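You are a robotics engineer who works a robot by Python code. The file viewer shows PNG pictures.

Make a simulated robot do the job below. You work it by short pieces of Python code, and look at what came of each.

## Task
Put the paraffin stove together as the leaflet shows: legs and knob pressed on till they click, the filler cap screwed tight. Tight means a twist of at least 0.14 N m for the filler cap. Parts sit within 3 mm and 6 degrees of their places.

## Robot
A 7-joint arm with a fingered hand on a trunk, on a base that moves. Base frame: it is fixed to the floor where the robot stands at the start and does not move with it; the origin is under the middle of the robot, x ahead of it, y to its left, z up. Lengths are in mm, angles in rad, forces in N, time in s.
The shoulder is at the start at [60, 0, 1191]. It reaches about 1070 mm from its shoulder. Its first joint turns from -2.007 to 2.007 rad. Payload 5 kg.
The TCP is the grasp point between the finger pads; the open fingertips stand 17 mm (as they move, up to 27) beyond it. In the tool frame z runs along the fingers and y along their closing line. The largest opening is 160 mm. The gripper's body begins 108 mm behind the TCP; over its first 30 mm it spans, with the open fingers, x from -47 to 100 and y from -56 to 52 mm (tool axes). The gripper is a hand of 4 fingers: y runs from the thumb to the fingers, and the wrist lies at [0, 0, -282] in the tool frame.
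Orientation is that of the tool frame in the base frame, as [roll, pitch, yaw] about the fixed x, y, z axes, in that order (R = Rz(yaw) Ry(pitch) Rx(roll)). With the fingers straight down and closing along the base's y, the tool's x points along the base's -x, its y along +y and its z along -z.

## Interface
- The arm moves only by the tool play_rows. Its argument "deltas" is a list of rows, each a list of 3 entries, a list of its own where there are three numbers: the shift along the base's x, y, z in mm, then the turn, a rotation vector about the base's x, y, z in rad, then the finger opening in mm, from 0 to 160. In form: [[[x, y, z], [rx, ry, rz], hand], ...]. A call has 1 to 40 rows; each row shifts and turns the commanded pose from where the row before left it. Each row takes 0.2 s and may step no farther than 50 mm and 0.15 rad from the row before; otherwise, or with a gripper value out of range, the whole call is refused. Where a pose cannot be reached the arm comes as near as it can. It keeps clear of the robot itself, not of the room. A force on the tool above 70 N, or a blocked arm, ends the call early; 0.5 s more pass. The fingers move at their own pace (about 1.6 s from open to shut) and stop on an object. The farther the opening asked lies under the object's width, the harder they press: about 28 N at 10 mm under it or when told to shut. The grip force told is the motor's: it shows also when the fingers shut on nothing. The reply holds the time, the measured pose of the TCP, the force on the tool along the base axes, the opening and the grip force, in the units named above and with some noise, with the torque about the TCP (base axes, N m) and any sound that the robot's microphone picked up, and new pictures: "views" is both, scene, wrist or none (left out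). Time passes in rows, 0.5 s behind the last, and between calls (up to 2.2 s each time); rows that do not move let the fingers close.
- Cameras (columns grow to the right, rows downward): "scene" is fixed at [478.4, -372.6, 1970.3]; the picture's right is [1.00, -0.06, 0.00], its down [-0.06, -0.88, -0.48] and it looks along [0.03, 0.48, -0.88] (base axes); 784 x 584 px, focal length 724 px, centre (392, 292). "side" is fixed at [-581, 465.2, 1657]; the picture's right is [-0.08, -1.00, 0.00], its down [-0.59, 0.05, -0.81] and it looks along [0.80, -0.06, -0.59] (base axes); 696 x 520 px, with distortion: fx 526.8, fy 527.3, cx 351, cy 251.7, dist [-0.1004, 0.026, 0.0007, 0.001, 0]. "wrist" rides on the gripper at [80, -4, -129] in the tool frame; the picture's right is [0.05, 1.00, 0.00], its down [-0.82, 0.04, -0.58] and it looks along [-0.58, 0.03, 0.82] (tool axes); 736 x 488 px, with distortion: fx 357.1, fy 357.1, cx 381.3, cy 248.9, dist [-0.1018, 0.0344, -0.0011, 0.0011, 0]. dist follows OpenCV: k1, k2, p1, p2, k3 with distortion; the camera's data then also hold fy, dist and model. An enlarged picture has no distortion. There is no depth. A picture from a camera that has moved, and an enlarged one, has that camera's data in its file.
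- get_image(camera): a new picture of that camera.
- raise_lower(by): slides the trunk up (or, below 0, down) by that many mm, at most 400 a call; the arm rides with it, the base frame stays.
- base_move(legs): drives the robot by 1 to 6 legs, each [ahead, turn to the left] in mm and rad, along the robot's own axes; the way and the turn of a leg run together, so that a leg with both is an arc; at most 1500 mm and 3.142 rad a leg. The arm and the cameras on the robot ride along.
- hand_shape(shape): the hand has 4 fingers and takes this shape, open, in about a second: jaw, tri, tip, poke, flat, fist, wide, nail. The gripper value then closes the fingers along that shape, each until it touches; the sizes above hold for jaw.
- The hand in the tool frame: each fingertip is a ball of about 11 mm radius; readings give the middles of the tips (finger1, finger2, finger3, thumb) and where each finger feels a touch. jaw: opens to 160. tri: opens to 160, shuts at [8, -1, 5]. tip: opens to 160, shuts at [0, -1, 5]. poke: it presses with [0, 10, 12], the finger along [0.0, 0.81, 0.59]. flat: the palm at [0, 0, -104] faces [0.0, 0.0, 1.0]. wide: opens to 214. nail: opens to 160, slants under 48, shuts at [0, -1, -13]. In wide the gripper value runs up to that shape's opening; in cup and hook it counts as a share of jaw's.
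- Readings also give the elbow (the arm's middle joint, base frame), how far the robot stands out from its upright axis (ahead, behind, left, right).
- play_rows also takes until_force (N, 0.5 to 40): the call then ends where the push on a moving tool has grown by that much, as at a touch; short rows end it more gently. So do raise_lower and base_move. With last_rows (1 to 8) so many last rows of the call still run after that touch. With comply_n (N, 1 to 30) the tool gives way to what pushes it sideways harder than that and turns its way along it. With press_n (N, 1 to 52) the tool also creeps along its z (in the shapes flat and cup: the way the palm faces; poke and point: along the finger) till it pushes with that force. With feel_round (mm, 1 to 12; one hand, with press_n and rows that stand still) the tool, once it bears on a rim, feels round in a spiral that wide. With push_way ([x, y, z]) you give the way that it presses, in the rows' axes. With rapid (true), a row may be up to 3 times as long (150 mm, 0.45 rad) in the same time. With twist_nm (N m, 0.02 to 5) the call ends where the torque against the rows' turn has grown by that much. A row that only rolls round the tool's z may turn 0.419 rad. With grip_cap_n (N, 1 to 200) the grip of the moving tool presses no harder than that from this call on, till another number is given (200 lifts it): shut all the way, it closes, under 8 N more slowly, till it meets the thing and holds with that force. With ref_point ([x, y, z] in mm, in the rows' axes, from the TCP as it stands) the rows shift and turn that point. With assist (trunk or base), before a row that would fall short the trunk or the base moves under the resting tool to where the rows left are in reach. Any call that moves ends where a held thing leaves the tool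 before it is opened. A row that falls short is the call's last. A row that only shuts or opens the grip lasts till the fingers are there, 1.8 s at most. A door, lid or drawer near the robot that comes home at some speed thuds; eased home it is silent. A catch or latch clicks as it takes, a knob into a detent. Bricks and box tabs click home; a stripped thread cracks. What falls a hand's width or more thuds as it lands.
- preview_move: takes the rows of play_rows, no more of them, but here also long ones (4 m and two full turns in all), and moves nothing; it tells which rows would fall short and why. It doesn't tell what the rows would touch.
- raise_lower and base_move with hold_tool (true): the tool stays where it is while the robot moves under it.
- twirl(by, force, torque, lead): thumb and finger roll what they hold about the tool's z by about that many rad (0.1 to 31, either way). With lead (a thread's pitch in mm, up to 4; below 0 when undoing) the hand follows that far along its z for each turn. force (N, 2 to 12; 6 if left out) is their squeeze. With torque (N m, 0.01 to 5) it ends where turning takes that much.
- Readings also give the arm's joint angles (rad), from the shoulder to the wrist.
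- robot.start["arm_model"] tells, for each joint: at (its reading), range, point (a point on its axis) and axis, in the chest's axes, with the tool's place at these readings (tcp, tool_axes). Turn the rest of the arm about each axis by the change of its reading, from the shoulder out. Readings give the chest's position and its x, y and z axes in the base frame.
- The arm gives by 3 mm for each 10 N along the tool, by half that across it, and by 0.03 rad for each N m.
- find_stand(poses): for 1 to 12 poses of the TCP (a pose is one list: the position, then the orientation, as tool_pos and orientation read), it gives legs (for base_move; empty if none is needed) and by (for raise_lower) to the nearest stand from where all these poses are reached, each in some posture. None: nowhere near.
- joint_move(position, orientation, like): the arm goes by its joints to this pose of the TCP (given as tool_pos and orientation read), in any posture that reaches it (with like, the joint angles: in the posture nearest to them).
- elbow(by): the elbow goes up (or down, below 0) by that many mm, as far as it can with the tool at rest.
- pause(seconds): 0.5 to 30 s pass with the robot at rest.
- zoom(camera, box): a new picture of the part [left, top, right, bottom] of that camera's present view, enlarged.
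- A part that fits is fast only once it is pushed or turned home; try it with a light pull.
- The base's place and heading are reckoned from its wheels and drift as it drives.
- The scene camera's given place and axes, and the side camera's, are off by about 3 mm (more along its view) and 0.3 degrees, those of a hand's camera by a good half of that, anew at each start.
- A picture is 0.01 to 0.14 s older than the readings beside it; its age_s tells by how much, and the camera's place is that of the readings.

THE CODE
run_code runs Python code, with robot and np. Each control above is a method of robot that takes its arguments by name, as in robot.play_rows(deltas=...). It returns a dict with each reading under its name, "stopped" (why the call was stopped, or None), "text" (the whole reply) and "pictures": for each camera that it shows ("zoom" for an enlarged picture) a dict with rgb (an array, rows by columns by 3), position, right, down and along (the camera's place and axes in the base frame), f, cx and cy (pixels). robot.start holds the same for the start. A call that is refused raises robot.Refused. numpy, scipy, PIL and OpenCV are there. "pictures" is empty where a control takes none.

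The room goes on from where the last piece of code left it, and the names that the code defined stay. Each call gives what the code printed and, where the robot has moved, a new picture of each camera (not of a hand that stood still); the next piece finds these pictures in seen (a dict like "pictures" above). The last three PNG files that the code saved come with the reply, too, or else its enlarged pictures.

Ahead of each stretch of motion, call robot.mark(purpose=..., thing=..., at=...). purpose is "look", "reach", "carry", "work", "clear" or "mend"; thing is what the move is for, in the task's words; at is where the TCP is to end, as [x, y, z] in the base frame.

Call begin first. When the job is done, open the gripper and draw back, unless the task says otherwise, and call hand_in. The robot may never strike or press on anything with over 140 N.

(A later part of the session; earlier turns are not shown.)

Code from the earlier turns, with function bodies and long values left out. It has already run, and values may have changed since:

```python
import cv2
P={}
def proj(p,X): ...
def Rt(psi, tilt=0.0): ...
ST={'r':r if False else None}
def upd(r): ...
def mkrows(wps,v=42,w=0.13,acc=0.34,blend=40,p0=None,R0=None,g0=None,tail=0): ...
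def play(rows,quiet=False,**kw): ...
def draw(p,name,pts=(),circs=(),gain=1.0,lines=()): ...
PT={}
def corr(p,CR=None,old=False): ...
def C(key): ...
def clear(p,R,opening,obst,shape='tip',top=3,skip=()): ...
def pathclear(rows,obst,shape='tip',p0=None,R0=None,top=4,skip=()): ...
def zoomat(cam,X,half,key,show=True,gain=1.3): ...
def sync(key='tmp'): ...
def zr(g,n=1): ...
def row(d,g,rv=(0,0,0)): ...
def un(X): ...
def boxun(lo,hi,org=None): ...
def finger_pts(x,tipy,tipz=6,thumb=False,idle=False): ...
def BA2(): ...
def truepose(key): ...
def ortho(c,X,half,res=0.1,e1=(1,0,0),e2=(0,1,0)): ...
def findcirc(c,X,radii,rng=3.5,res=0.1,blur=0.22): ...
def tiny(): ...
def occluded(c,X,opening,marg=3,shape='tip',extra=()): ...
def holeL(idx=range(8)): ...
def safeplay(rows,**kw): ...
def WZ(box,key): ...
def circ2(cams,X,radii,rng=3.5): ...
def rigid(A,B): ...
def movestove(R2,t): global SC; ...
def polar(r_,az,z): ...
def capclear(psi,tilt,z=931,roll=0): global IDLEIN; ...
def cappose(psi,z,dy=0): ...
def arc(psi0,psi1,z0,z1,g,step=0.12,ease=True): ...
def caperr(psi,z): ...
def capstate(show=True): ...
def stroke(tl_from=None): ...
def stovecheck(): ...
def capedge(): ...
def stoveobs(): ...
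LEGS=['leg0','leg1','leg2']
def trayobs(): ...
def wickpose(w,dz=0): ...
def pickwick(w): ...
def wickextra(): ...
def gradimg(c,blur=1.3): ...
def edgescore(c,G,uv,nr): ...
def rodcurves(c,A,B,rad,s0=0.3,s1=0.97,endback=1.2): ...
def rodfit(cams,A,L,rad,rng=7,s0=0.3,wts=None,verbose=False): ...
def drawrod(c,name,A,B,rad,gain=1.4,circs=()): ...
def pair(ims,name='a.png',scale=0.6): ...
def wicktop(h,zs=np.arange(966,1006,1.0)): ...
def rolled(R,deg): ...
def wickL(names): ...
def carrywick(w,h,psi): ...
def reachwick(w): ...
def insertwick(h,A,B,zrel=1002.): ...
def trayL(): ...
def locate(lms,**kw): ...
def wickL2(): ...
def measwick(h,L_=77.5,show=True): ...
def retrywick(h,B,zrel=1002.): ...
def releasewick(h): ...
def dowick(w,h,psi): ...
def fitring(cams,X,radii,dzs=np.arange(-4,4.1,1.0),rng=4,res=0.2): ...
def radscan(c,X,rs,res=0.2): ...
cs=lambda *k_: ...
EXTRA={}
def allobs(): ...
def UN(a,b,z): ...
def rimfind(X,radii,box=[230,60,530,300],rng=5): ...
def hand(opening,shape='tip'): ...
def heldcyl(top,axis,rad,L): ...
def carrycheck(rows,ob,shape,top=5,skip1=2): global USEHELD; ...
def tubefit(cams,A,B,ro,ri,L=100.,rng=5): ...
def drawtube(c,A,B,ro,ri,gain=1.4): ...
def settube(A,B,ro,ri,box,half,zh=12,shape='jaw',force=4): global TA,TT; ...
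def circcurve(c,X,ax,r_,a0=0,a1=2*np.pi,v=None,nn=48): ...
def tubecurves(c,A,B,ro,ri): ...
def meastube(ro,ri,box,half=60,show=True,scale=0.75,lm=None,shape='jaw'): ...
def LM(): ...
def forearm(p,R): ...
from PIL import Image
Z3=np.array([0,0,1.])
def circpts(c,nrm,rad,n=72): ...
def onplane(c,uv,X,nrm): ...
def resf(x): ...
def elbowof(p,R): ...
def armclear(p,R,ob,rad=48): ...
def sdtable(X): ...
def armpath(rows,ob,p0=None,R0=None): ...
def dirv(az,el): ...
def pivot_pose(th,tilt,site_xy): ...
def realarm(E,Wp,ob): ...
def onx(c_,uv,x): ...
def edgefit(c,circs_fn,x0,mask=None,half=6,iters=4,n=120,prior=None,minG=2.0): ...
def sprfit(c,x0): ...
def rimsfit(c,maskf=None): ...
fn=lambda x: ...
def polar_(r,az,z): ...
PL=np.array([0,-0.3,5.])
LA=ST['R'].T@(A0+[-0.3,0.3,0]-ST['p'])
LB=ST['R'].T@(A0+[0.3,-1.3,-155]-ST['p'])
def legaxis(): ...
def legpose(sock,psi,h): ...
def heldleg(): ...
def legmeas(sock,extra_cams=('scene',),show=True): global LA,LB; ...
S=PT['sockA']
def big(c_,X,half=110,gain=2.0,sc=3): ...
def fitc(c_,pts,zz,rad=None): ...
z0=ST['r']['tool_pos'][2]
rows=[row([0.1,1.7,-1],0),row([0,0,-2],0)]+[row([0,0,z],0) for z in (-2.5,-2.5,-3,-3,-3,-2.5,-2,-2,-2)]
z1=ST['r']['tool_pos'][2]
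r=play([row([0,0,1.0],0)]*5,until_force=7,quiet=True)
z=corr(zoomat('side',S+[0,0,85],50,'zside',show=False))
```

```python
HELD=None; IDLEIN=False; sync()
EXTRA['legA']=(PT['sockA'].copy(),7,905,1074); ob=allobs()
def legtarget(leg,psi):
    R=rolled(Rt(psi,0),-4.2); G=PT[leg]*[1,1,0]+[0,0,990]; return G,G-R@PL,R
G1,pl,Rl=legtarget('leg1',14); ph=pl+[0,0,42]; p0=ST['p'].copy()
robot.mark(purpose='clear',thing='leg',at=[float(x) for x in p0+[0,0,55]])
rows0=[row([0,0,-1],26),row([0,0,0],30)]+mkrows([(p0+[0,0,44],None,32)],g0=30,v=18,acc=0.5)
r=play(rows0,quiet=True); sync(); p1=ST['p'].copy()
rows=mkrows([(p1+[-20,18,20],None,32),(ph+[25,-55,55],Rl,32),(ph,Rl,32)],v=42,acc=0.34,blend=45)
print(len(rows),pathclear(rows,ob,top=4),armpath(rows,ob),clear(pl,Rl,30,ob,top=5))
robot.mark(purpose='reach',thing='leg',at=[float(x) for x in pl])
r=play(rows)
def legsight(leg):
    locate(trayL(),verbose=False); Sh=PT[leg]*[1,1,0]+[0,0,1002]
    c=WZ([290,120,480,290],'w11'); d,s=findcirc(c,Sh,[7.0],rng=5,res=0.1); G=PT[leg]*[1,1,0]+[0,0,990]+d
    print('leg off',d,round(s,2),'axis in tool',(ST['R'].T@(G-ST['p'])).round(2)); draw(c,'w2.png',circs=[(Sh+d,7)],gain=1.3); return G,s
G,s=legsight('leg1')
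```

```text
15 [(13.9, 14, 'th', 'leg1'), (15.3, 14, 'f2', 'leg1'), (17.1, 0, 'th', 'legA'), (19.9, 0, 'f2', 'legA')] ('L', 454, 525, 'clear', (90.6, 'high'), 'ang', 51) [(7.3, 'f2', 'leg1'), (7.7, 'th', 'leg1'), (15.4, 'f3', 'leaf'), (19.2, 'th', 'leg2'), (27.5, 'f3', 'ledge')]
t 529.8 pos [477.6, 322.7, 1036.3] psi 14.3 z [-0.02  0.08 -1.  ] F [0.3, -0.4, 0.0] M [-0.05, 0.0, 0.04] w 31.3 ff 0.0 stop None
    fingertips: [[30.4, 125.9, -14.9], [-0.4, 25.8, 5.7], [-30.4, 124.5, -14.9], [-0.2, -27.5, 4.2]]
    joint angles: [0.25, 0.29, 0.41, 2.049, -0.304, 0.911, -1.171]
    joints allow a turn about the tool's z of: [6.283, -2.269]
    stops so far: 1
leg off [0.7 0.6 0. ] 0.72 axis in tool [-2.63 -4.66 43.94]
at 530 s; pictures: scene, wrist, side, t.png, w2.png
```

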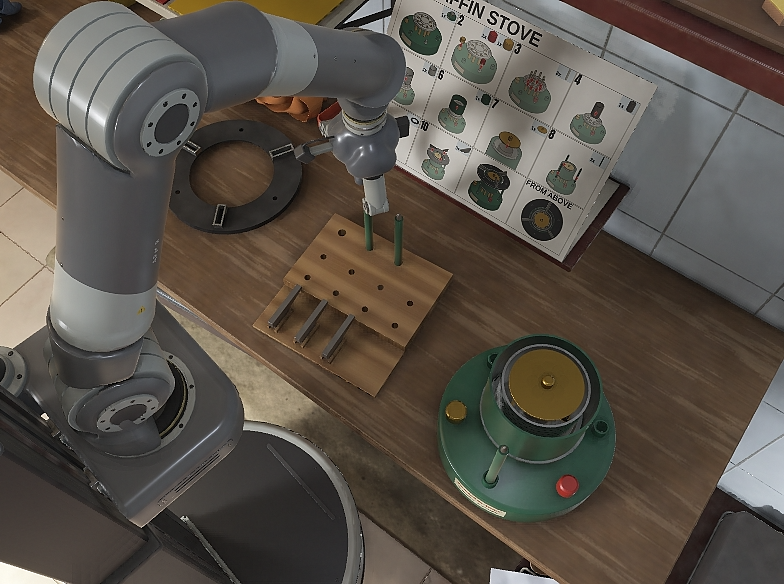

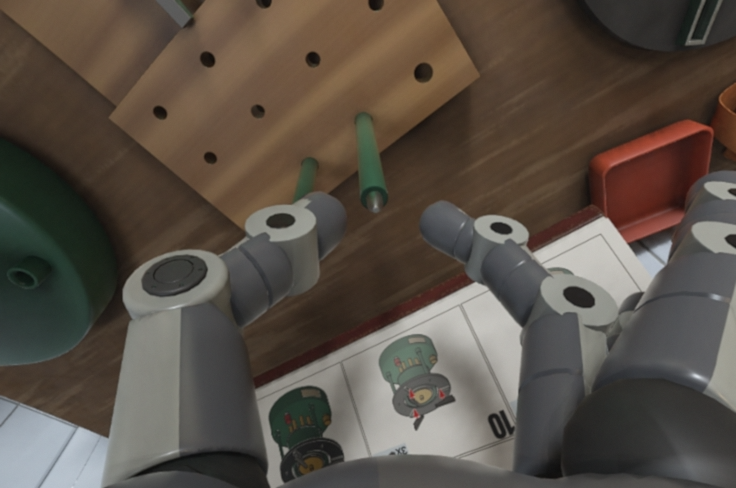

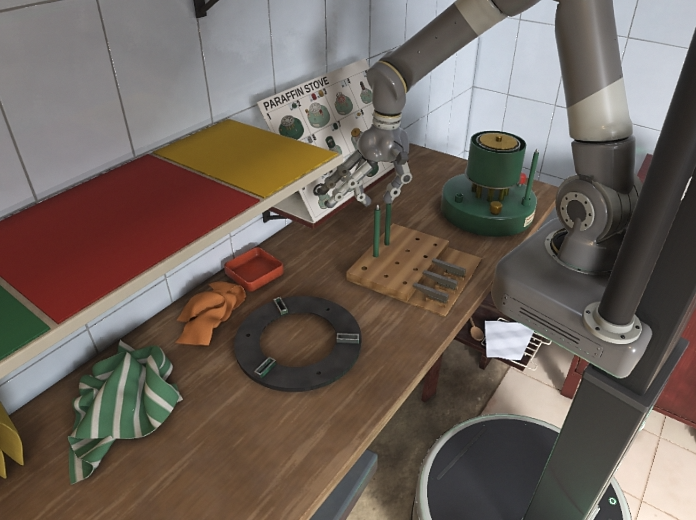

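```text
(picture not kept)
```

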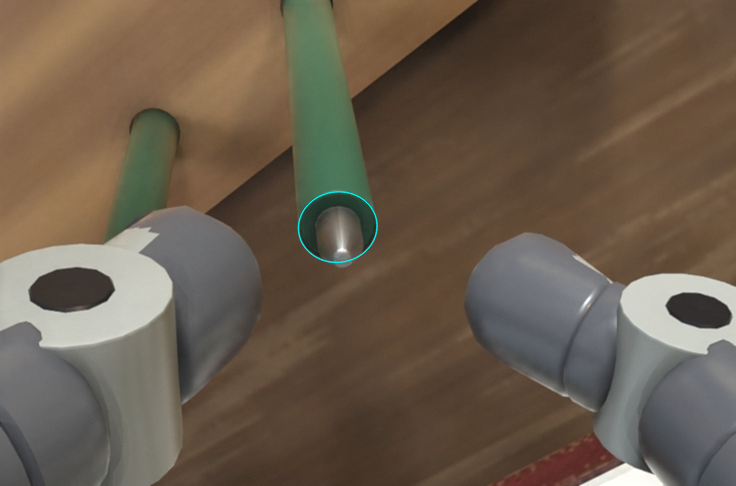

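```python
def legpick(leg,G,nextsock):
    global LA,LB
    dd=G-ST['R']@PL-ST['p']
    r=play(mkrows([(ST['p']+[dd[0],dd[1],-16],None,30),(ST['p']+dd,None,26)],v=14,acc=0.5,blend=6,tail=0),quiet=True)
    G,s=legsight(leg); t=ST['R'].T@(G-ST['p'])-PL
    if s<0.45 or abs(t[0])>2.5 or abs(t[1])>3.5: print('check'); return None
    pre=[]
    if abs(t[0])>0.9 or abs(t[1])>1.6: pre=[row((ST['R']@t)*[1,1,0],26)]; print('nudge',t)
    r=play(pre+zr(0,2),grip_cap_n=18,quiet=True); print(r['grip_width'],r['finger_force'],[l for l in r['text'].split('\n') if l.startswith('touch')])
    sync(); pg=ST['p'].copy(); zg=r['tool_pos'][2]
    robot.mark(purpose='carry',thing='leg',at=[float(x) for x in PT[nextsock]*[1,1,0]+[0,0,1055]])
    r=play(mkrows([(pg+[0,0,42],None,0)],v=12,acc=0.4),until_force=12)
    locate(trayL(),verbose=False)
    c=WZ([300,90,470,290],'w11'); zd_=corr(zoomat('side',PT[leg]-[0,0,50],70,'zd',show=False)); zs_=corr(zoomat('scene',PT[leg]-[0,0,60],65,'zs',show=False))
    A0=ST['p']+ST['R']@np.array([0,0.3,t[2]+5])+[0,0,12]; res=[]
    for cams in ((c,zd_),(c,zs_)):
        A_,B_,sc=rodfit(cams,A0,155,7.0,rng=3.5,s0=0.35); print((A_-A0).round(2),(B_-A0).round(2),sc); res.append((A_,B_))
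    A_=np.mean([q[0] for q in res],0); B_=np.mean([q[1] for q in res],0)
    LA=ST['R'].T@(A_-ST['p']); LB=ST['R'].T@(B_-ST['p']); print('LA',LA,'LB',LB)
    tiny(); Image.fromarray(drawrod(c,'',A_,B_,7.0)).save('w2.png'); LEGS.remove(leg); return True
ok=legpick('leg1',G,'sockB')
if ok:
    ob=allobs(); HELD=heldleg(); IDLEIN=True
    pa,Ra=legpose('sockB',-69.5,6); p0=ST['p'].copy()
    Rm_=legpose('sockB',-15,6)[1]
    rows=mkrows([(p0+[-10,-50,55],None,0),(UN(300,470,1118),Rm_,0),(pa+[0,0,32],Ra,0),(pa,Ra,0)],v=36,acc=0.28,blend=45,tail=0)
    USEHELD=True; print(len(rows),pathclear([[a,b,10] for a,b,_ in rows],ob,top=8),armpath(rows,ob),pa); USEHELD=False
```

```text
leg off [0.6 0.8 0. ] 0.62 axis in tool [-0.46  0.68  6.3 ]
9.5 18.3 ['touch: [-, [0.3, 5.2, 5.1], -, [0.3, -8.1, 4.9]]']
t 535.1 pos [480.7, 323.3, 1037.1] psi 14.3 z [-0.02  0.08 -1.  ] F [-0.5, -0.2, -1.1] M [0.01, 0.02, -0.02] w 9.5 ff 18.2 stop None
    fingertips: [[30.5, 94.0, 3.9], [-0.1, 13.1, 6.1], [-30.2, 95.6, 3.3], [-0.2, -18.3, 3.1]]
    touch: [-, [0.2, 4.9, 5.0], -, [-0.8, -8.1, 3.8]]
    joint angles: [0.281, 0.291, 0.44, 2.042, -0.316, 0.92, -1.173]
    joints allow a turn about the tool's z of: [6.283, -2.269]
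    stops so far: 1
[-0.27 -1.14  0.  ] [  -0.13   -0.99 -154.84] [0.69 0.63 0.79 0.66 0.78 0.82]
[-0.2  -0.96  0.  ] [   0.01   -0.9  -155.17] [0.68 0.64 0.8  0.85 0.64 0.78]
LA [ 0.51  0.35 -5.73] LB [ -0.01 -12.54 148.74]
18 [(5.7, 17, 'held', 'sockB'), (21.5, 15, 'held', 'plate'), (21.8, 17, 'th', 'casingS'), (23.7, 17, 'f2', 'casingS'), (23.7, 17, 'held', 'tank'), (24.1, 0, 'held', 'upper'), (26.1, 15, 'held', 'casingS'), (30.0, 15, 'held', 'ridge')] ('L', 445, 517, 'clear', (97.9, 'high'), 'ang', 51) [ 666.56   67.5  1077.96]
at 535 s; pictures: scene, wrist, side, t.png, w2.png
```

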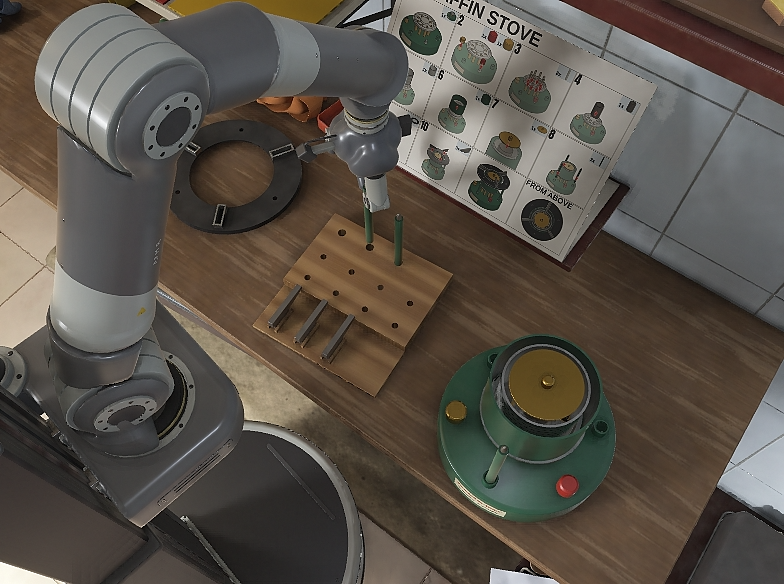

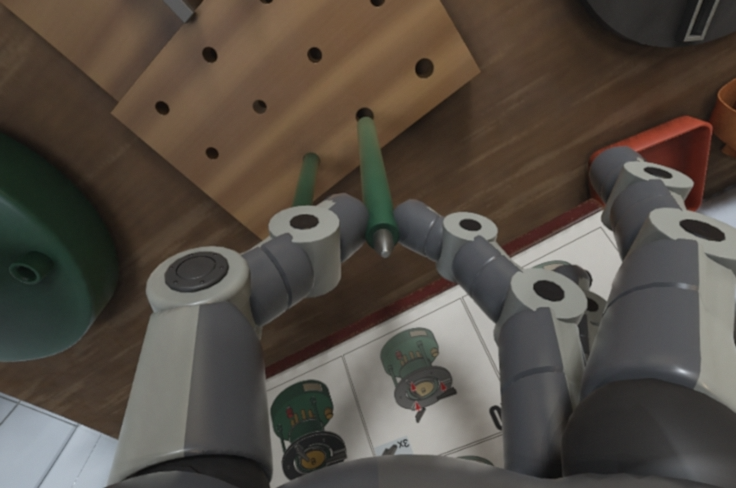

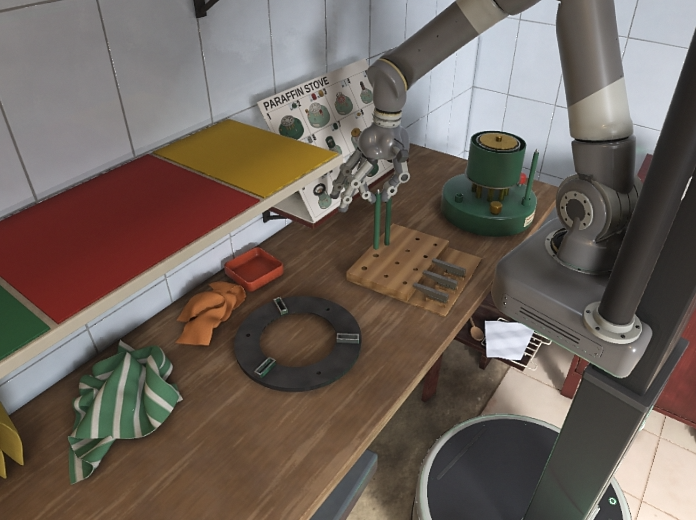

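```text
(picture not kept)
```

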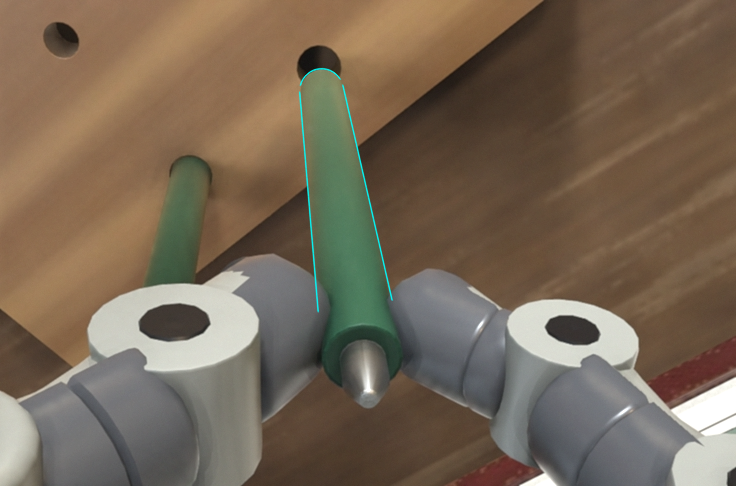

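```python
r=play(rows)
def footmeas(sock,cams=('side',)):
    sync(); S=PT[sock]; B=ST['p']+ST['R']@LB; A=ST['p']+ST['R']@LA; ims=[]; out={}
    for cam in ('wrist',)+tuple(cams):
        z=corr(zoomat(cam,S+[0,0,4 if cam=='wrist' else 15],{'wrist':61,'side':20,'scene':30}[cam],'z'+cam,show=False))
        best=max((findcirc(z,S,(rr,),rng=4,res=0.1)+(rr,) for rr in (11.3,11.5,11.7)),key=lambda t:t[1]); ds=best[0]
        # foot: search the end arc and the two sides
        G=gradimg(z); bs=(-1,None)
        for dx in np.arange(-4.5,4.6,0.25):
            for dy in np.arange(-4.5,4.6,0.25):
                dB=np.array([dx,dy,0]); t=[edgescore(z,G,*cv_) for cv_ in rodcurves(z,A+ds,B+ds+dB,7.0,0.85,0.985)]
                s=t[0]+t[1]+1.5*t[2]
                if s>bs[0]: bs=(s,dB,np.round(t,2))
        Bf=B+ds+bs[1]; out[cam]=(Bf-S-ds,np.array(z['position'])); print(cam,'socket',ds[:2],round(best[1],2),'foot-socket',(Bf-S-ds).round(2),bs[2])
        q=big(z,S+[0,0,5],half={'wrist':110,'side':165,'scene':110}[cam],sc={'wrist':2,'side':4/3,'scene':2}[cam],gain=1.7)
        im=drawrod(q,'',A+ds,Bf,7.0,gain=1.0); cv2.polylines(im,[np.round((proj(q,circpts(S+ds,Z3,best[2]))-0.5)*16).astype(np.int32)],True,(255,255,0),1,cv2.LINE_AA,4); ims.append(im[:440,:440])
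    tiny(); Image.fromarray(np.concatenate(ims,1)).save('w2.png')
    if len(out)>1:
        M=np.zeros((3,3));b=np.zeros(3)
        for k,(rel,o) in out.items():
            v=S+rel-o; v/=np.linalg.norm(v); W=(np.eye(3)-np.outer(v,v))*(3 if k=='wrist' else 1); M+=W; b+=W@rel
        rel=np.linalg.solve(M,b); print('together',rel.round(2)); return rel
    return out['wrist'][0]
rel=footmeas('sockB',('side',))
```

```text
t 539.0 pos [667.0, 66.1, 1079.0] psi -69.4 z [ 0.07  0.02 -1.  ] F [0.4, 0.3, 0.1] M [-0.01, 0.01, 0.0] w 9.5 ff 18.1 stop None
    fingertips: [[30.5, 94.0, 3.9], [-0.1, 13.1, 6.1], [-30.2, 95.6, 3.3], [-0.2, -18.3, 3.1]]
    touch: [-, [-0.4, 5.9, 4.9], -, [0.0, -7.9, 3.4]]
    joint angles: [0.574, 0.267, 0.073, 1.918, -0.288, 1.03, -0.429]
    joints allow a turn about the tool's z of: [5.411, -3.142]
    stops so far: 1
wrist socket [ 0.  -0.8] 0.49 foot-socket [-1.06 -0.56  9.27] [0.65 0.53 0.81]
side socket [ 0.2 -0.2] 0.53 foot-socket [-5.56  0.19  9.27] [0.77 0.79 0.33]
together [-0.64 -1.33  6.38]
at 539 s; pictures: scene, wrist, side, t.png, w2.png
```

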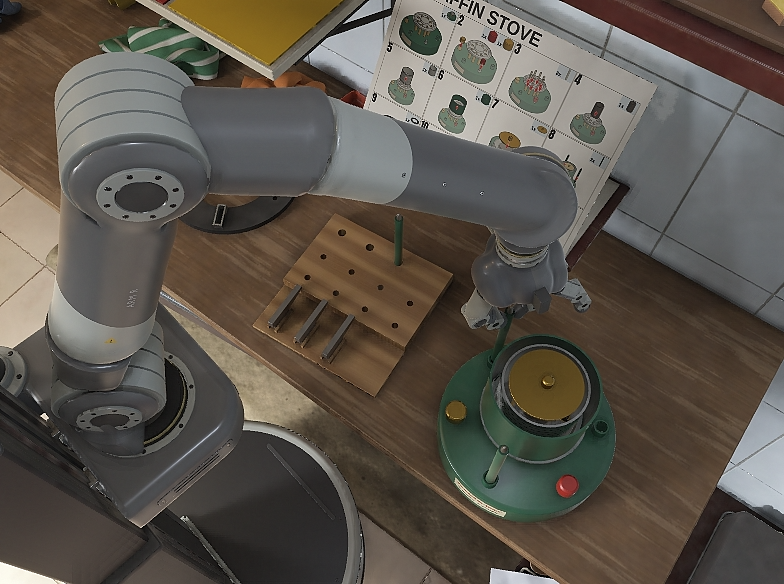

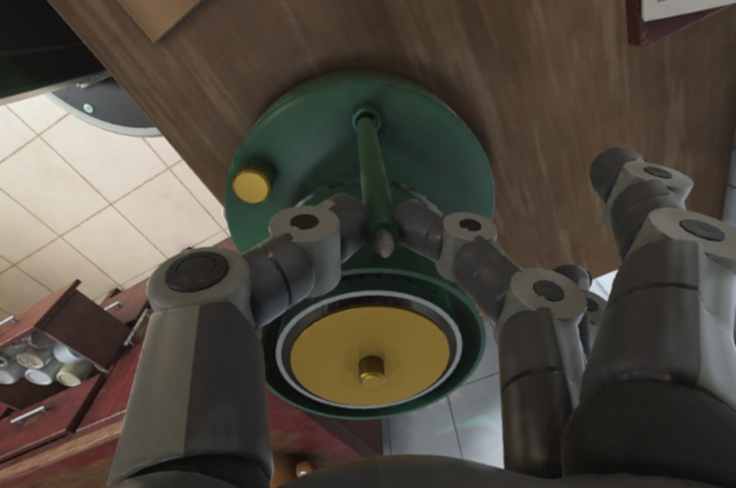

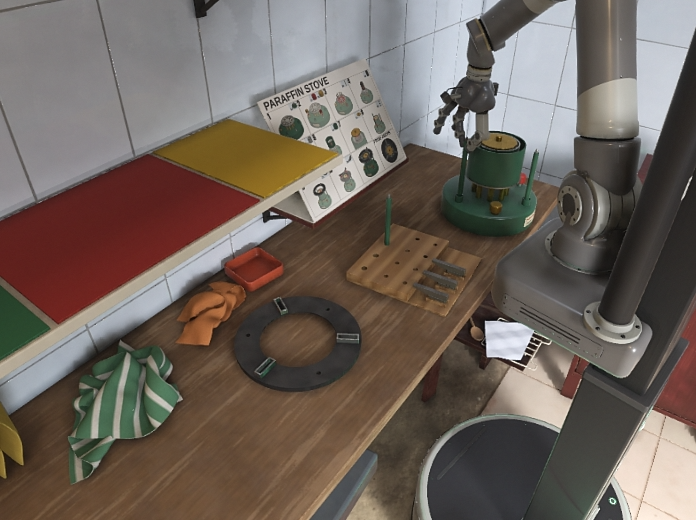

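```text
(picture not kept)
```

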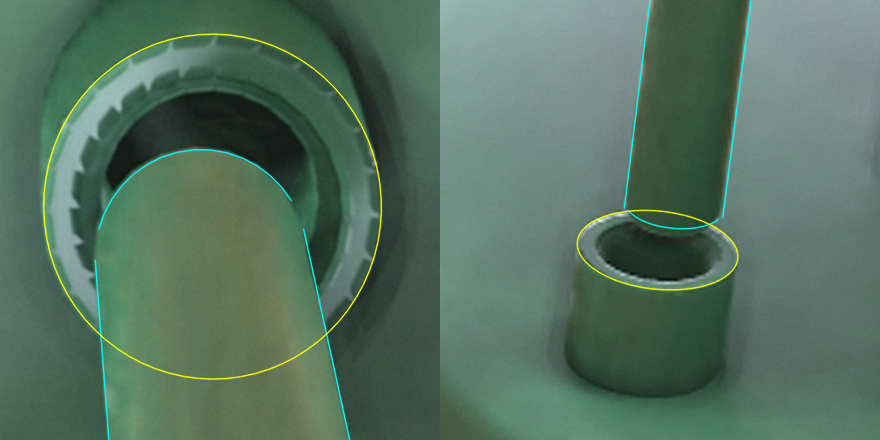

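```python
def legseat(corrxy,h):
    z0=ST['r']['tool_pos'][2]; tot=h+18.0
    st=[-1,-2,-2.5,-2.5]+[-(tot-8-4)/3]*3+[-2,-2]
    rows=[row([corrxy[0],corrxy[1],st[0]],0)]+[row([0,0,z],0) for z in st[1:]]
    r=play(rows,until_force=5,quiet=True); sank=z0-r['tool_pos'][2]; print('sank',round(sank,1),r['contact_force'])
    if sank<h+12: print('stopped early'); return False
    robot.mark(purpose='work',thing='leg',at=[float(x) for x in ST['p']-[0,0,3]])
    z1=r['tool_pos'][2]
    r=play([row([0,0,-1.5],0)]*9,until_force=18); print('sank more',round(z1-r['tool_pos'][2],1))
    if 'snap' not in r['text']: return False
    z1=r['tool_pos'][2]
    r=play([row([0,0,1.0],0)]*5,until_force=7,quiet=True); print('pull: rose',round(r['tool_pos'][2]-z1,1),r['contact_force'])
    return True
ok=legseat((0.55,1.5),5.5); print(ok)
```

```text
sank 21.7 [-0.5, 0.3, 2.4]
t 543.4 pos [667.4, 66.7, 1054.9] psi -69.3 z [ 0.08  0.02 -1.  ] F [-0.5, -2.3, 4.8] M [-0.02, -0.02, 0.0] w 9.9 ff 18.2 stop stopped in row 9: the force on the tool changed by as much as was asked; the commanded pose now lies on the row's line, as far along as the tool got
    fingertips: [[30.5, 94.0, 3.9], [-0.1, 13.1, 6.1], [-30.2, 95.6, 3.3], [-0.2, -18.3, 3.1]]
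    touch: [-, [0.2, 6.2, 4.6], -, [-0.6, -8.3, 3.5]]
    joint angles: [0.606, 0.298, 0.112, 1.946, -0.288, 0.955, -0.389]
    joints allow a turn about the tool's z of: [5.411, -3.142]
    heard: snap
    stops so far: 1
    stopped in row 9: the force on the tool changed by as much as was asked; the commanded pose now lies on the row's line, as far along as the tool got
sank more 2.4
pull: rose 1.2 [0.4, -2.1, -5.9]
True
at 545 s; pictures: scene, wrist, side
```

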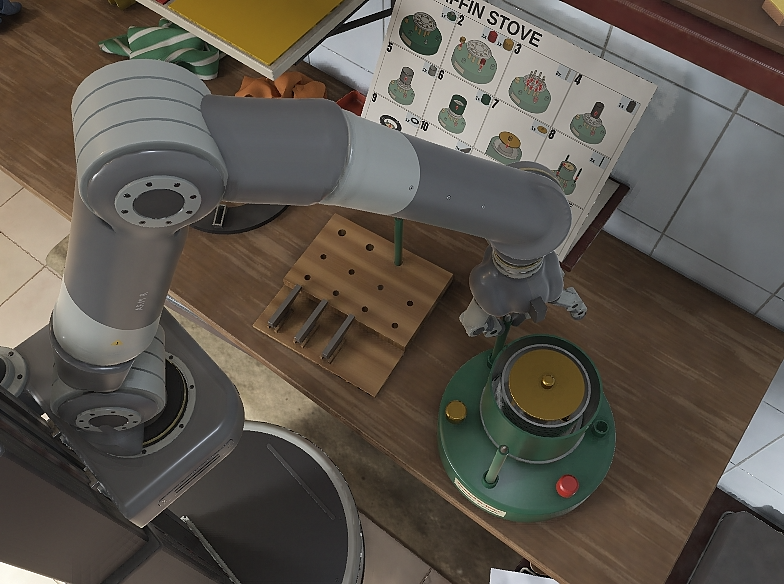

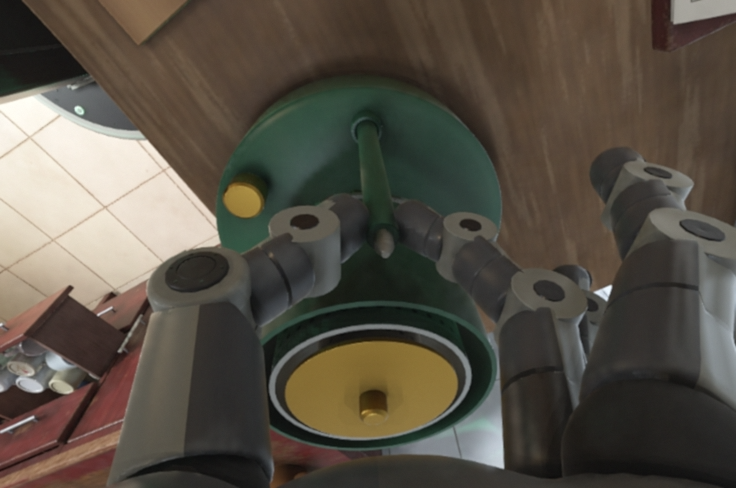

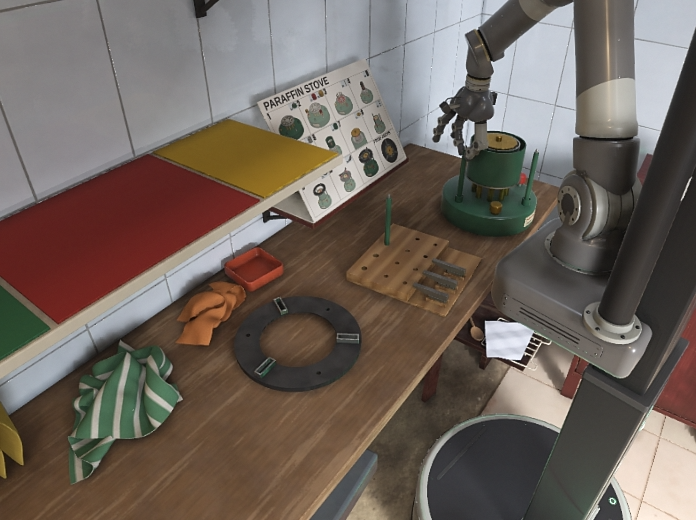

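```python
HELD=None; IDLEIN=False; sync()
EXTRA['legB']=(PT['sockB'].copy(),7,905,1074); ob=allobs()
G2,pl,Rl=legtarget('leg2',-132); ph=pl+[0,0,42]; p0=ST['p'].copy()
robot.mark(purpose='clear',thing='leg',at=[float(x) for x in p0+[0,0,45]])
rows0=[row([0,0,-1],26),row([0,0,0],30)]+mkrows([(p0+[0,0,44],None,32)],g0=30,v=18,acc=0.5)
r=play(rows0,quiet=True); sync(); p1=ST['p'].copy()
rows=mkrows([(p1+[-20,20,22],None,32),(ph+[5,-25,62],Rl,32),(ph,Rl,32)],v=42,acc=0.34,blend=45)
pc=pathclear(rows,ob,top=5); print(len(rows),pc,armpath(rows,ob),clear(pl,Rl,30,ob,top=5))
assert pc[0][0]>8
robot.mark(purpose='reach',thing='leg',at=[float(x) for x in pl])
r=play(rows)
G,s=legsight('leg2')
```

```text
14 [(13.9, 13, 'th', 'leg2'), (15.3, 13, 'f2', 'leg2'), (17.9, 0, 'th', 'legB'), (20.1, 0, 'f2', 'legB'), (37.1, 0, 'th', 'casingS')] ('L', 493, 519, 'clear', (64.1, 'high'), 'ang', 54) [(7.3, 'f2', 'leg2'), (7.7, 'th', 'leg2'), (60.1, 'cam', 'leaf'), (68.5, 'f1', 'leaf'), (68.6, 'f1', 'ledge')]
t 551.2 pos [528.4, 288.6, 1036.3] psi -131.8 z [ 0.06 -0.05 -1.  ] F [0.4, -0.2, -0.2] M [0.04, -0.01, 0.01] w 30.8 ff 0.1 stop None
    fingertips: [[29.8, 124.1, -14.9], [-0.1, 26.7, 6.7], [-30.0, 123.9, -14.3], [-0.1, -28.9, 3.9]]
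    joint angles: [0.084, 0.314, 0.18, 1.983, -0.436, 0.995, 1.365]
    joints allow a turn about the tool's z of: [1.745, -4.712]
    stops so far: 1
leg off [-0.2 -0.1  0. ] 0.76 axis in tool [-0.73 -0.78 45.25]
at 551 s; pictures: scene, wrist, side, t.png, w2.png
```

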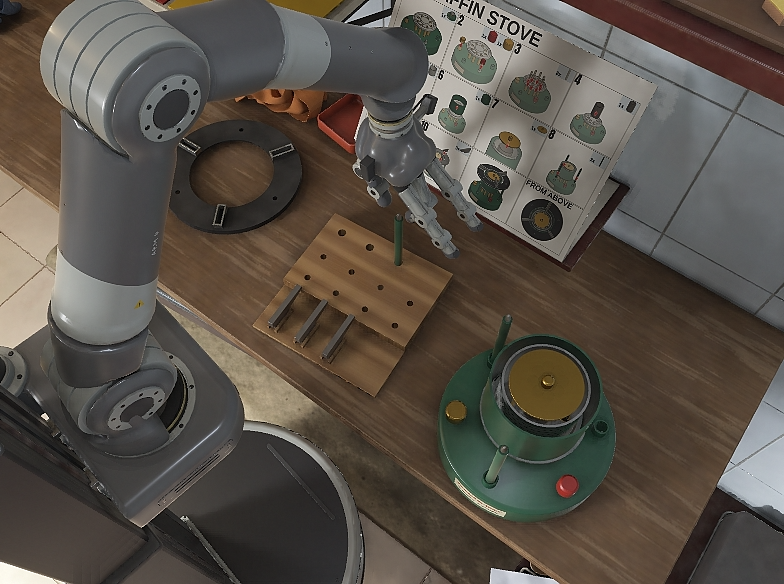

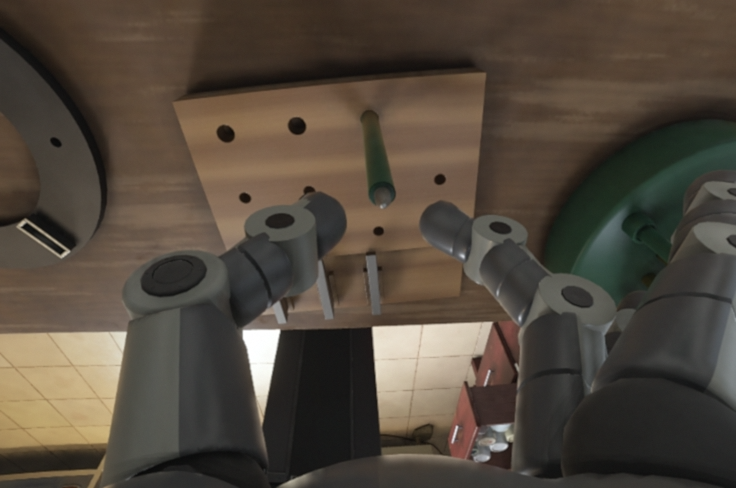

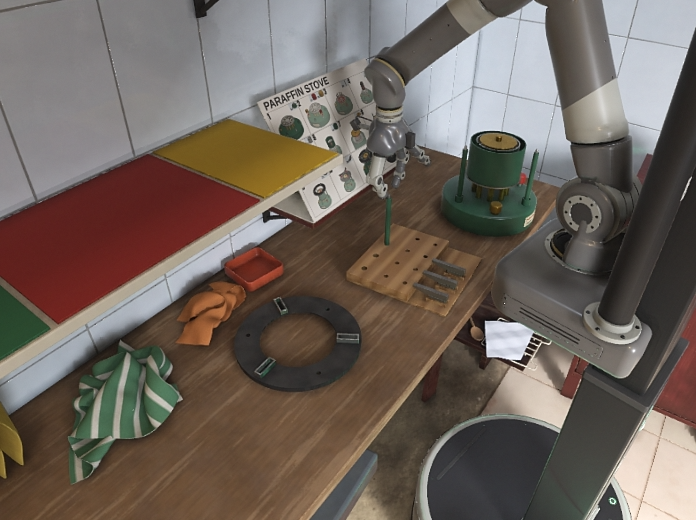

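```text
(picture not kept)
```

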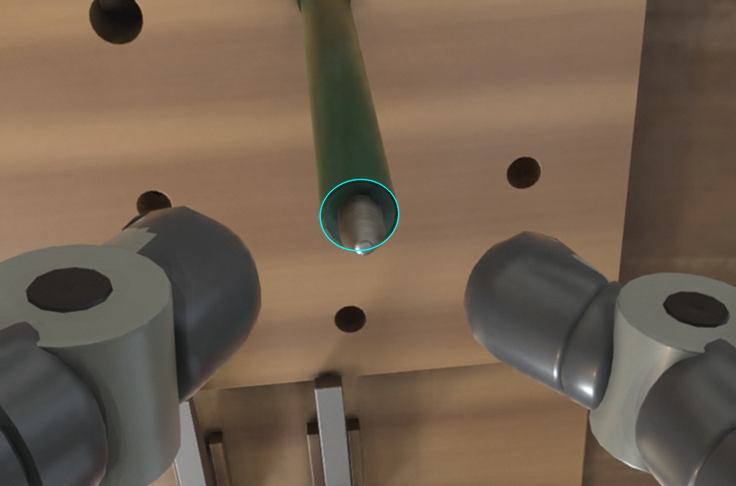

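```python
ok=legpick('leg2',G,'sockC')
if ok:
    ob=allobs(); HELD=heldleg(); IDLEIN=True
    pa,Ra=legpose('sockC',-186,6); p0=ST['p'].copy()
    rows=mkrows([(p0+[15,-13,70],None,0),(UN(470,575,1125),legpose('sockC',-150,6)[1],0),(UN(610,565,1122),Ra,0),(pa+[0,0,30],Ra,0),(pa,Ra,0)],v=36,acc=0.28,blend=45,tail=0)
    USEHELD=True; print(len(rows),pathclear([[a,b,10] for a,b,_ in rows],ob,top=8),armpath(rows,ob),pa); USEHELD=False
```

```text
leg off [-0.3 -0.2  0. ] 0.69 axis in tool [-0.27 -2.89  5.2 ]
nudge [-0.27 -2.59  0.2 ]
10.4 18.1 ['touch: [-, [0.9, 6.1, 5.1], -, [0.3, -7.5, 4.3]]']
t 556.9 pos [529.4, 287.0, 1039.4] psi -131.8 z [ 0.06 -0.04 -1.  ] F [1.1, 0.8, -0.6] M [0.03, 0.03, -0.02] w 10.4 ff 17.8 stop None
    fingertips: [[30.1, 99.3, 2.5], [0.0, 13.7, 6.5], [-30.2, 97.5, 3.4], [0.3, -17.3, 3.2]]
    touch: [-, [0.4, 5.5, 5.0], -, [1.1, -8.6, 3.8]]
    joint angles: [0.108, 0.311, 0.201, 1.983, -0.443, 0.997, 1.365]
    joints allow a turn about the tool's z of: [1.745, -4.712]
    stops so far: 1
[-0.11  0.28  0.  ] [   0.09    1.17 -154.97] [0.79 0.71 0.74 0.81 0.71 0.81]
[0.34 0.41 0.  ] [   0.15    1.22 -154.65] [0.76 0.72 0.74 0.82 0.64 0.71]
LA [ 0.4   1.03 -6.78] LB [  0.13 -10.88 147.58]
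20 [(3.2, 11, 'wrist', 'high'), (5.7, 19, 'held', 'sockC'), (20.7, 19, 'th', 'casingS'), (21.5, 17, 'held', 'plate'), (23.7, 19, 'held', 'tank'), (24.3, 19, 'f2', 'casingS'), (26.0, 0, 'held', 'upper'), (26.1, 17, 'held', 'casingS')] ('L', 494, 688, 'clear', (20.2, 'high'), 'ang', 54) [ 810.26  -50.52 1076.68]
at 557 s; pictures: scene, wrist, side, t.png, w2.png
```

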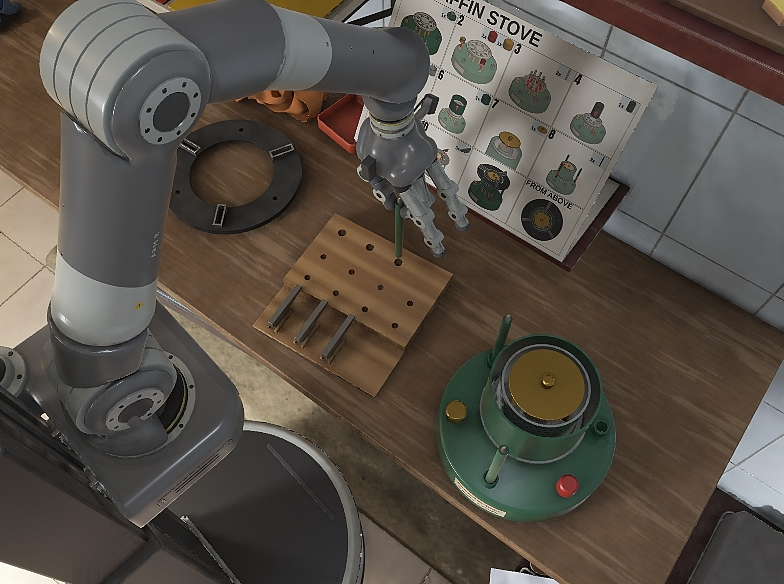

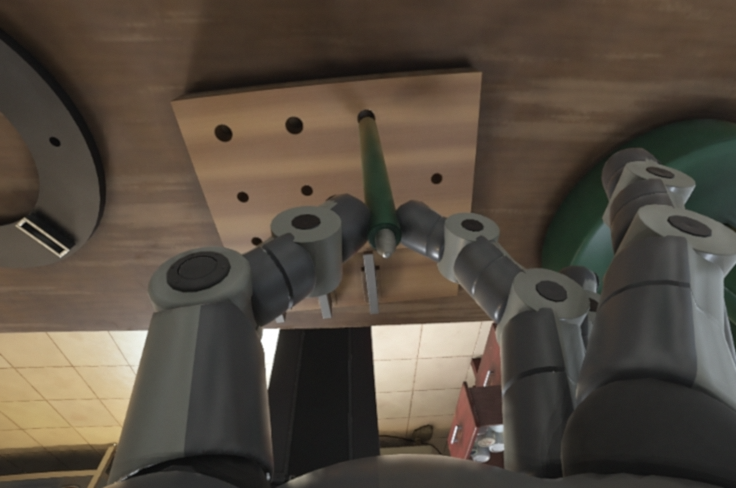

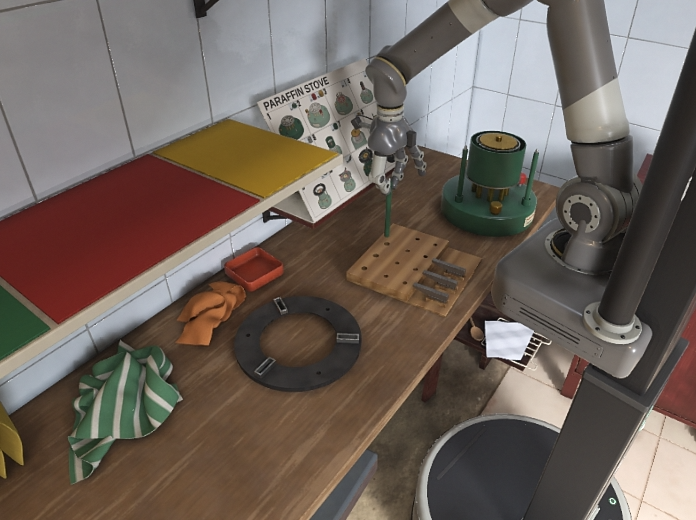

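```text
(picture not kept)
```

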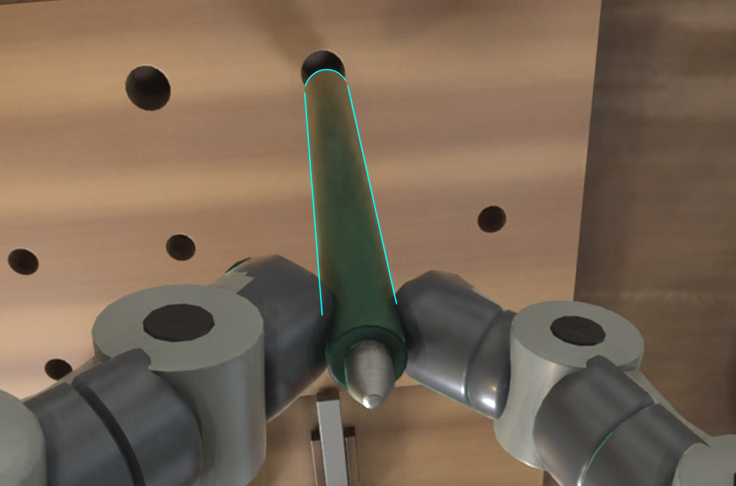

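```python
def tang(az,r,z): return (polar_(r,az,z),legpose('sockC',az-180,6)[1],0)
rows=mkrows([(UN(300,566,1092),None,0),tang(49,135,1096),tang(18,132,1096),(pa+[5,0,18],Ra,0),(pa,Ra,0)],v=34,acc=0.28,blend=45,tail=0)
USEHELD=True; pc=pathclear([[a,b,10] for a,b,_ in rows],ob,top=9); print(len(rows),pc,armpath(rows,ob),pa); USEHELD=False
assert pc[1][0]>12
r=play(rows)
rel=footmeas('sockC',('scene',))
```

```text
22 [(5.7, 21, 'held', 'sockC'), (20.7, 21, 'th', 'casingS'), (21.5, 21, 'held', 'plate'), (23.7, 21, 'held', 'tank'), (24.3, 21, 'f2', 'casingS'), (25.2, 0, 'held', 'upper'), (26.1, 21, 'held', 'casingS'), (30.5, 9, 'f3', 'casingS'), (32.1, 11, 'wrist', 'high')] ('L', 494, 676, 'clear', (49.1, 'high'), 'ang', 54) [ 810.26  -50.52 1076.68]
t 561.5 pos [809.1, -51.9, 1076.6] psi 174.0 z [-0.01 -0.07 -1.  ] F [-0.2, 0.3, -0.9] M [-0.05, 0.04, 0.01] w 10.4 ff 17.4 stop None
    fingertips: [[30.1, 99.3, 2.5], [0.0, 13.7, 6.5], [-30.2, 97.5, 3.4], [0.3, -17.3, 3.2]]
    touch: [-, [0.7, 6.1, 4.2], -, [1.1, -8.1, 4.6]]
    joint angles: [0.592, 0.651, -0.168, 1.33, -0.368, 1.391, 1.244]
    joints allow a turn about the tool's z of: [3.316, -4.538]
    stops so far: 1
wrist socket [3.5 0.4] 0.48 foot-socket [-4.02 -0.11  4.73] [0.73 0.47 0.86]
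scene socket [ 0.2 -0.3] 0.38 foot-socket [-0.02  1.14  4.73] [0.55 0.81 0.78]
together [-2.13 -0.15 10.59]
at 562 s; pictures: scene, wrist, side, t.png, w2.png
```

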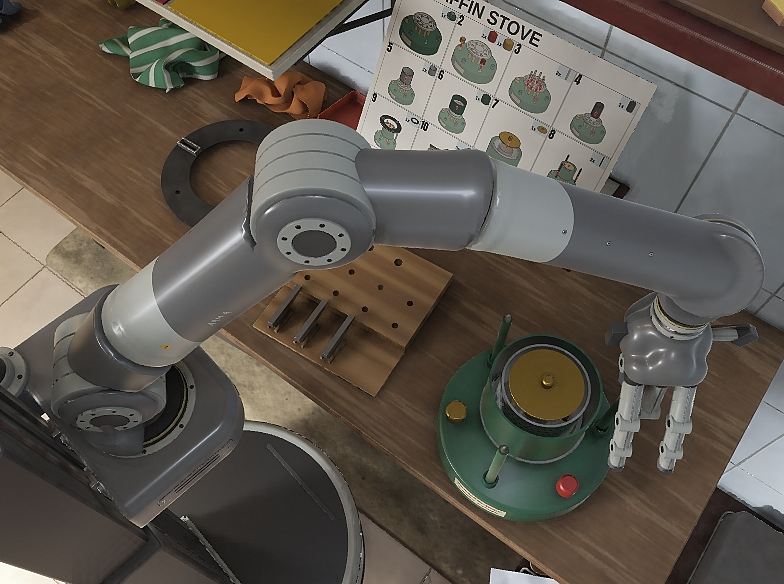

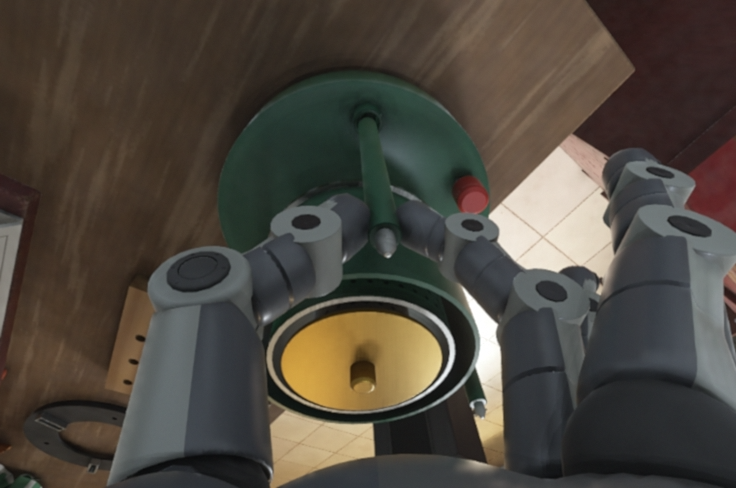

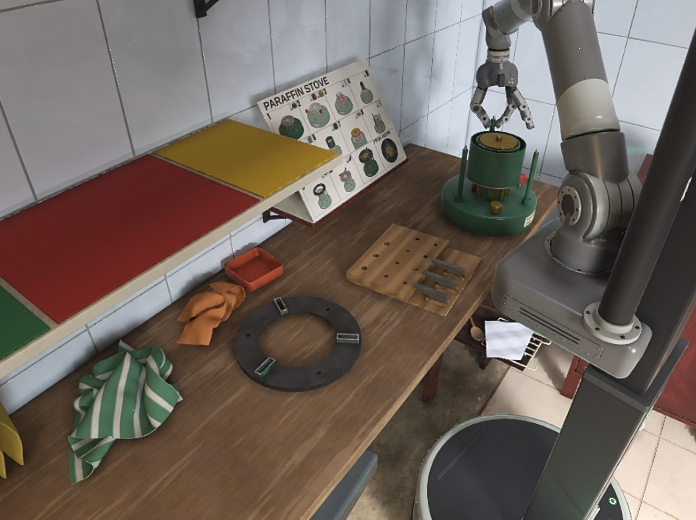

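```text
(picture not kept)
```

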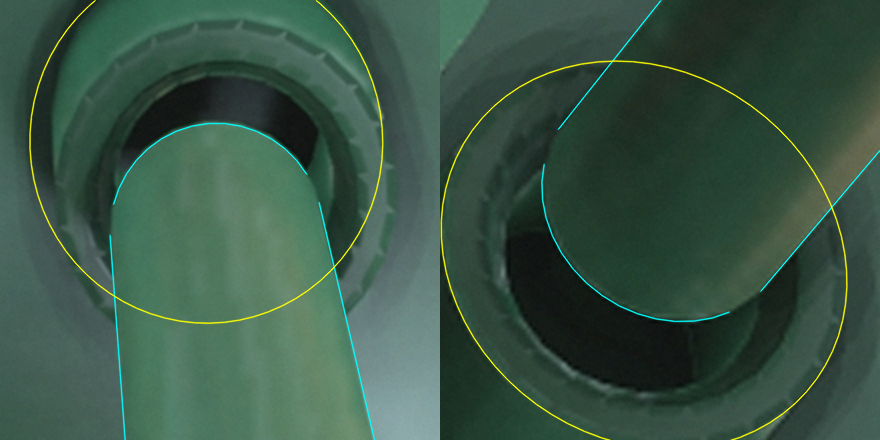

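```python
S=PT['sockC']; q=big(corr(P['zwrist']),S+[0,0,5],half=110,sc=2,gain=1.7)
sw=fitc(q,[(57,195),(63,248),(85,100),(130,52),(228,18),(300,33),(355,72),(390,150),(394,210),(375,270),(97,300)],S[2]); print(sw-[*S[:2],0])
relw=np.array([-4.02+3.5,-0.11+0.4,4.73])-[*(sw[:2]-S[:2]),0]; rels=np.array([-0.02,1.14,4.73])
M=np.zeros((3,3));b=np.zeros(3)
for rel_,o,w_ in ((relw,corr(P['zwrist'])['position'],3),(rels,corr(P['zscene'])['position'],1)):
    v=S+rel_-o; v/=np.linalg.norm(v); W=(np.eye(3)-np.outer(v,v))*w_; M+=W; b+=W@rel_
rel=np.linalg.solve(M,b); print(relw,rel)
```

```text
[ 0.28 -0.71 11.3 ]
[-0.8   1.    4.73] [-0.45  0.97  5.82]
at 562 s; pictures: none, as the robot has not moved
```

```python
ok=legseat((0.45,-0.95),5.8); print(ok)
```

```text
sank 20.2 [0.2, 0.3, 1.4]
t 565.9 pos [810.2, -52.7, 1052.3] psi 174.1 z [-0.01 -0.07 -1.  ] F [-3.2, 1.4, 5.2] M [0.03, -0.02, 0.01] w 10.8 ff 18.4 stop stopped in row 9: the force on the tool changed by as much as was asked; the commanded pose now lies on the row's line, as far along as the tool got
    fingertips: [[30.1, 99.3, 2.5], [0.0, 13.7, 6.5], [-30.2, 97.5, 3.4], [0.3, -17.3, 3.2]]
    touch: [-, [0.7, 5.7, 4.7], -, [1.1, -8.1, 4.2]]
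    joint angles: [0.592, 0.675, -0.169, 1.351, -0.342, 1.333, 1.26]
    joints allow a turn about the tool's z of: [3.316, -4.538]
    heard: snap
    stops so far: 1
    stopped in row 9: the force on the tool changed by as much as was asked; the commanded pose now lies on the row's line, as far along as the tool got
sank more 4.1
pull: rose 1.1 [-0.9, 2.1, -4.2]
True
at 567 s; pictures: scene, wrist, side
```

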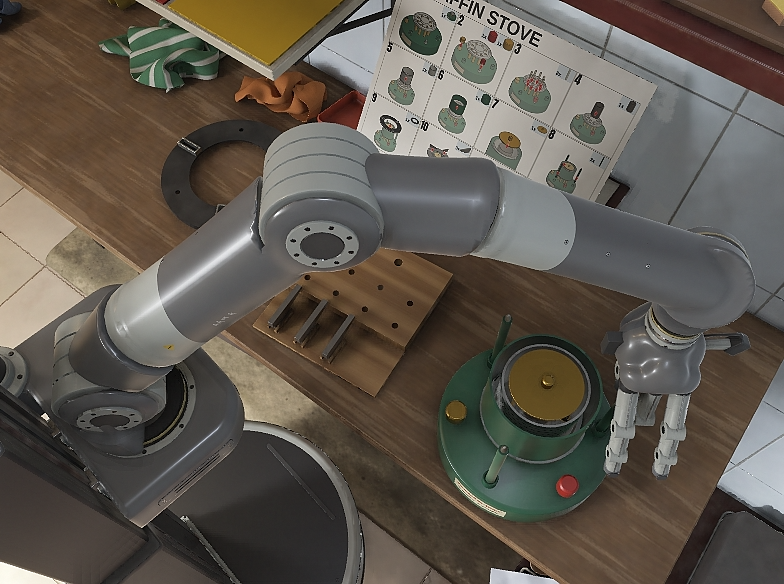

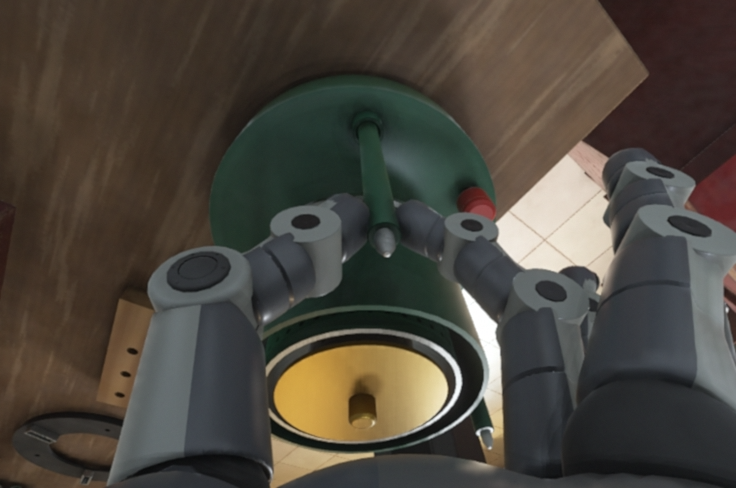

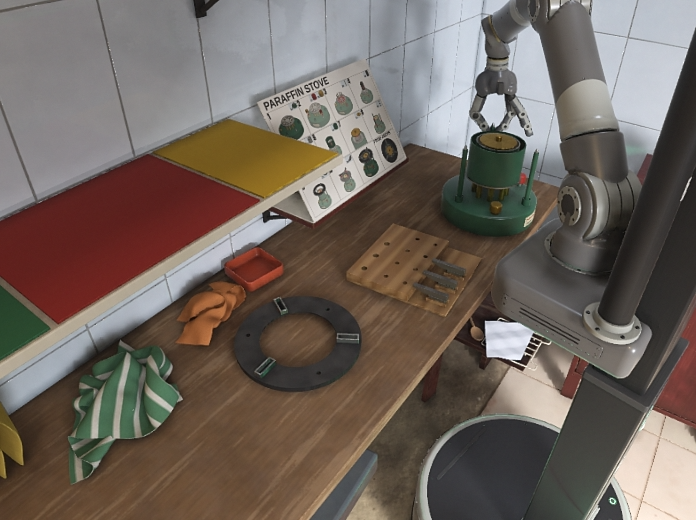

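```python
RC=PT['ringc']
zd_=corr(zoomat('side',RC,72,'zd',show=False)); draw(zd_,'a.png',circs=[(RC,135),(RC,82),(RC-[0,0,11.9],135)]+[(PT[k],4.3) for k in ('rh0','rh1','rh2')],gain=1.6)
z2=corr(zoomat('side',RC+[-50,-105,0],30,'zd2',show=False)); draw(z2,'b.png',gain=2.0)
zs_=corr(zoomat('scene',RC,80,'zs',show=False)); draw(zs_,'c.png',circs=[(RC,135),(RC,82)]+[(PT[k],4.3) for k in ('rh0','rh1','rh2')],gain=1.6)
for k in ('rh0','rh1','rh2'): v=PT[k]-RC; print(k,PT[k],np.hypot(*v[:2]),np.degrees(np.arctan2(v[1],v[0])))
```

```text
rh0 [236.34 625.15 852.37] 107.48850919060106 81.96035525102799
rh1 [305.98 452.2  852.36] 107.68137563239972 -38.15392466384335
rh2 [121.26 478.4  852.36] 107.86064577857296 -158.0501017417458
at 567 s; pictures: a.png, b.png, c.png
```

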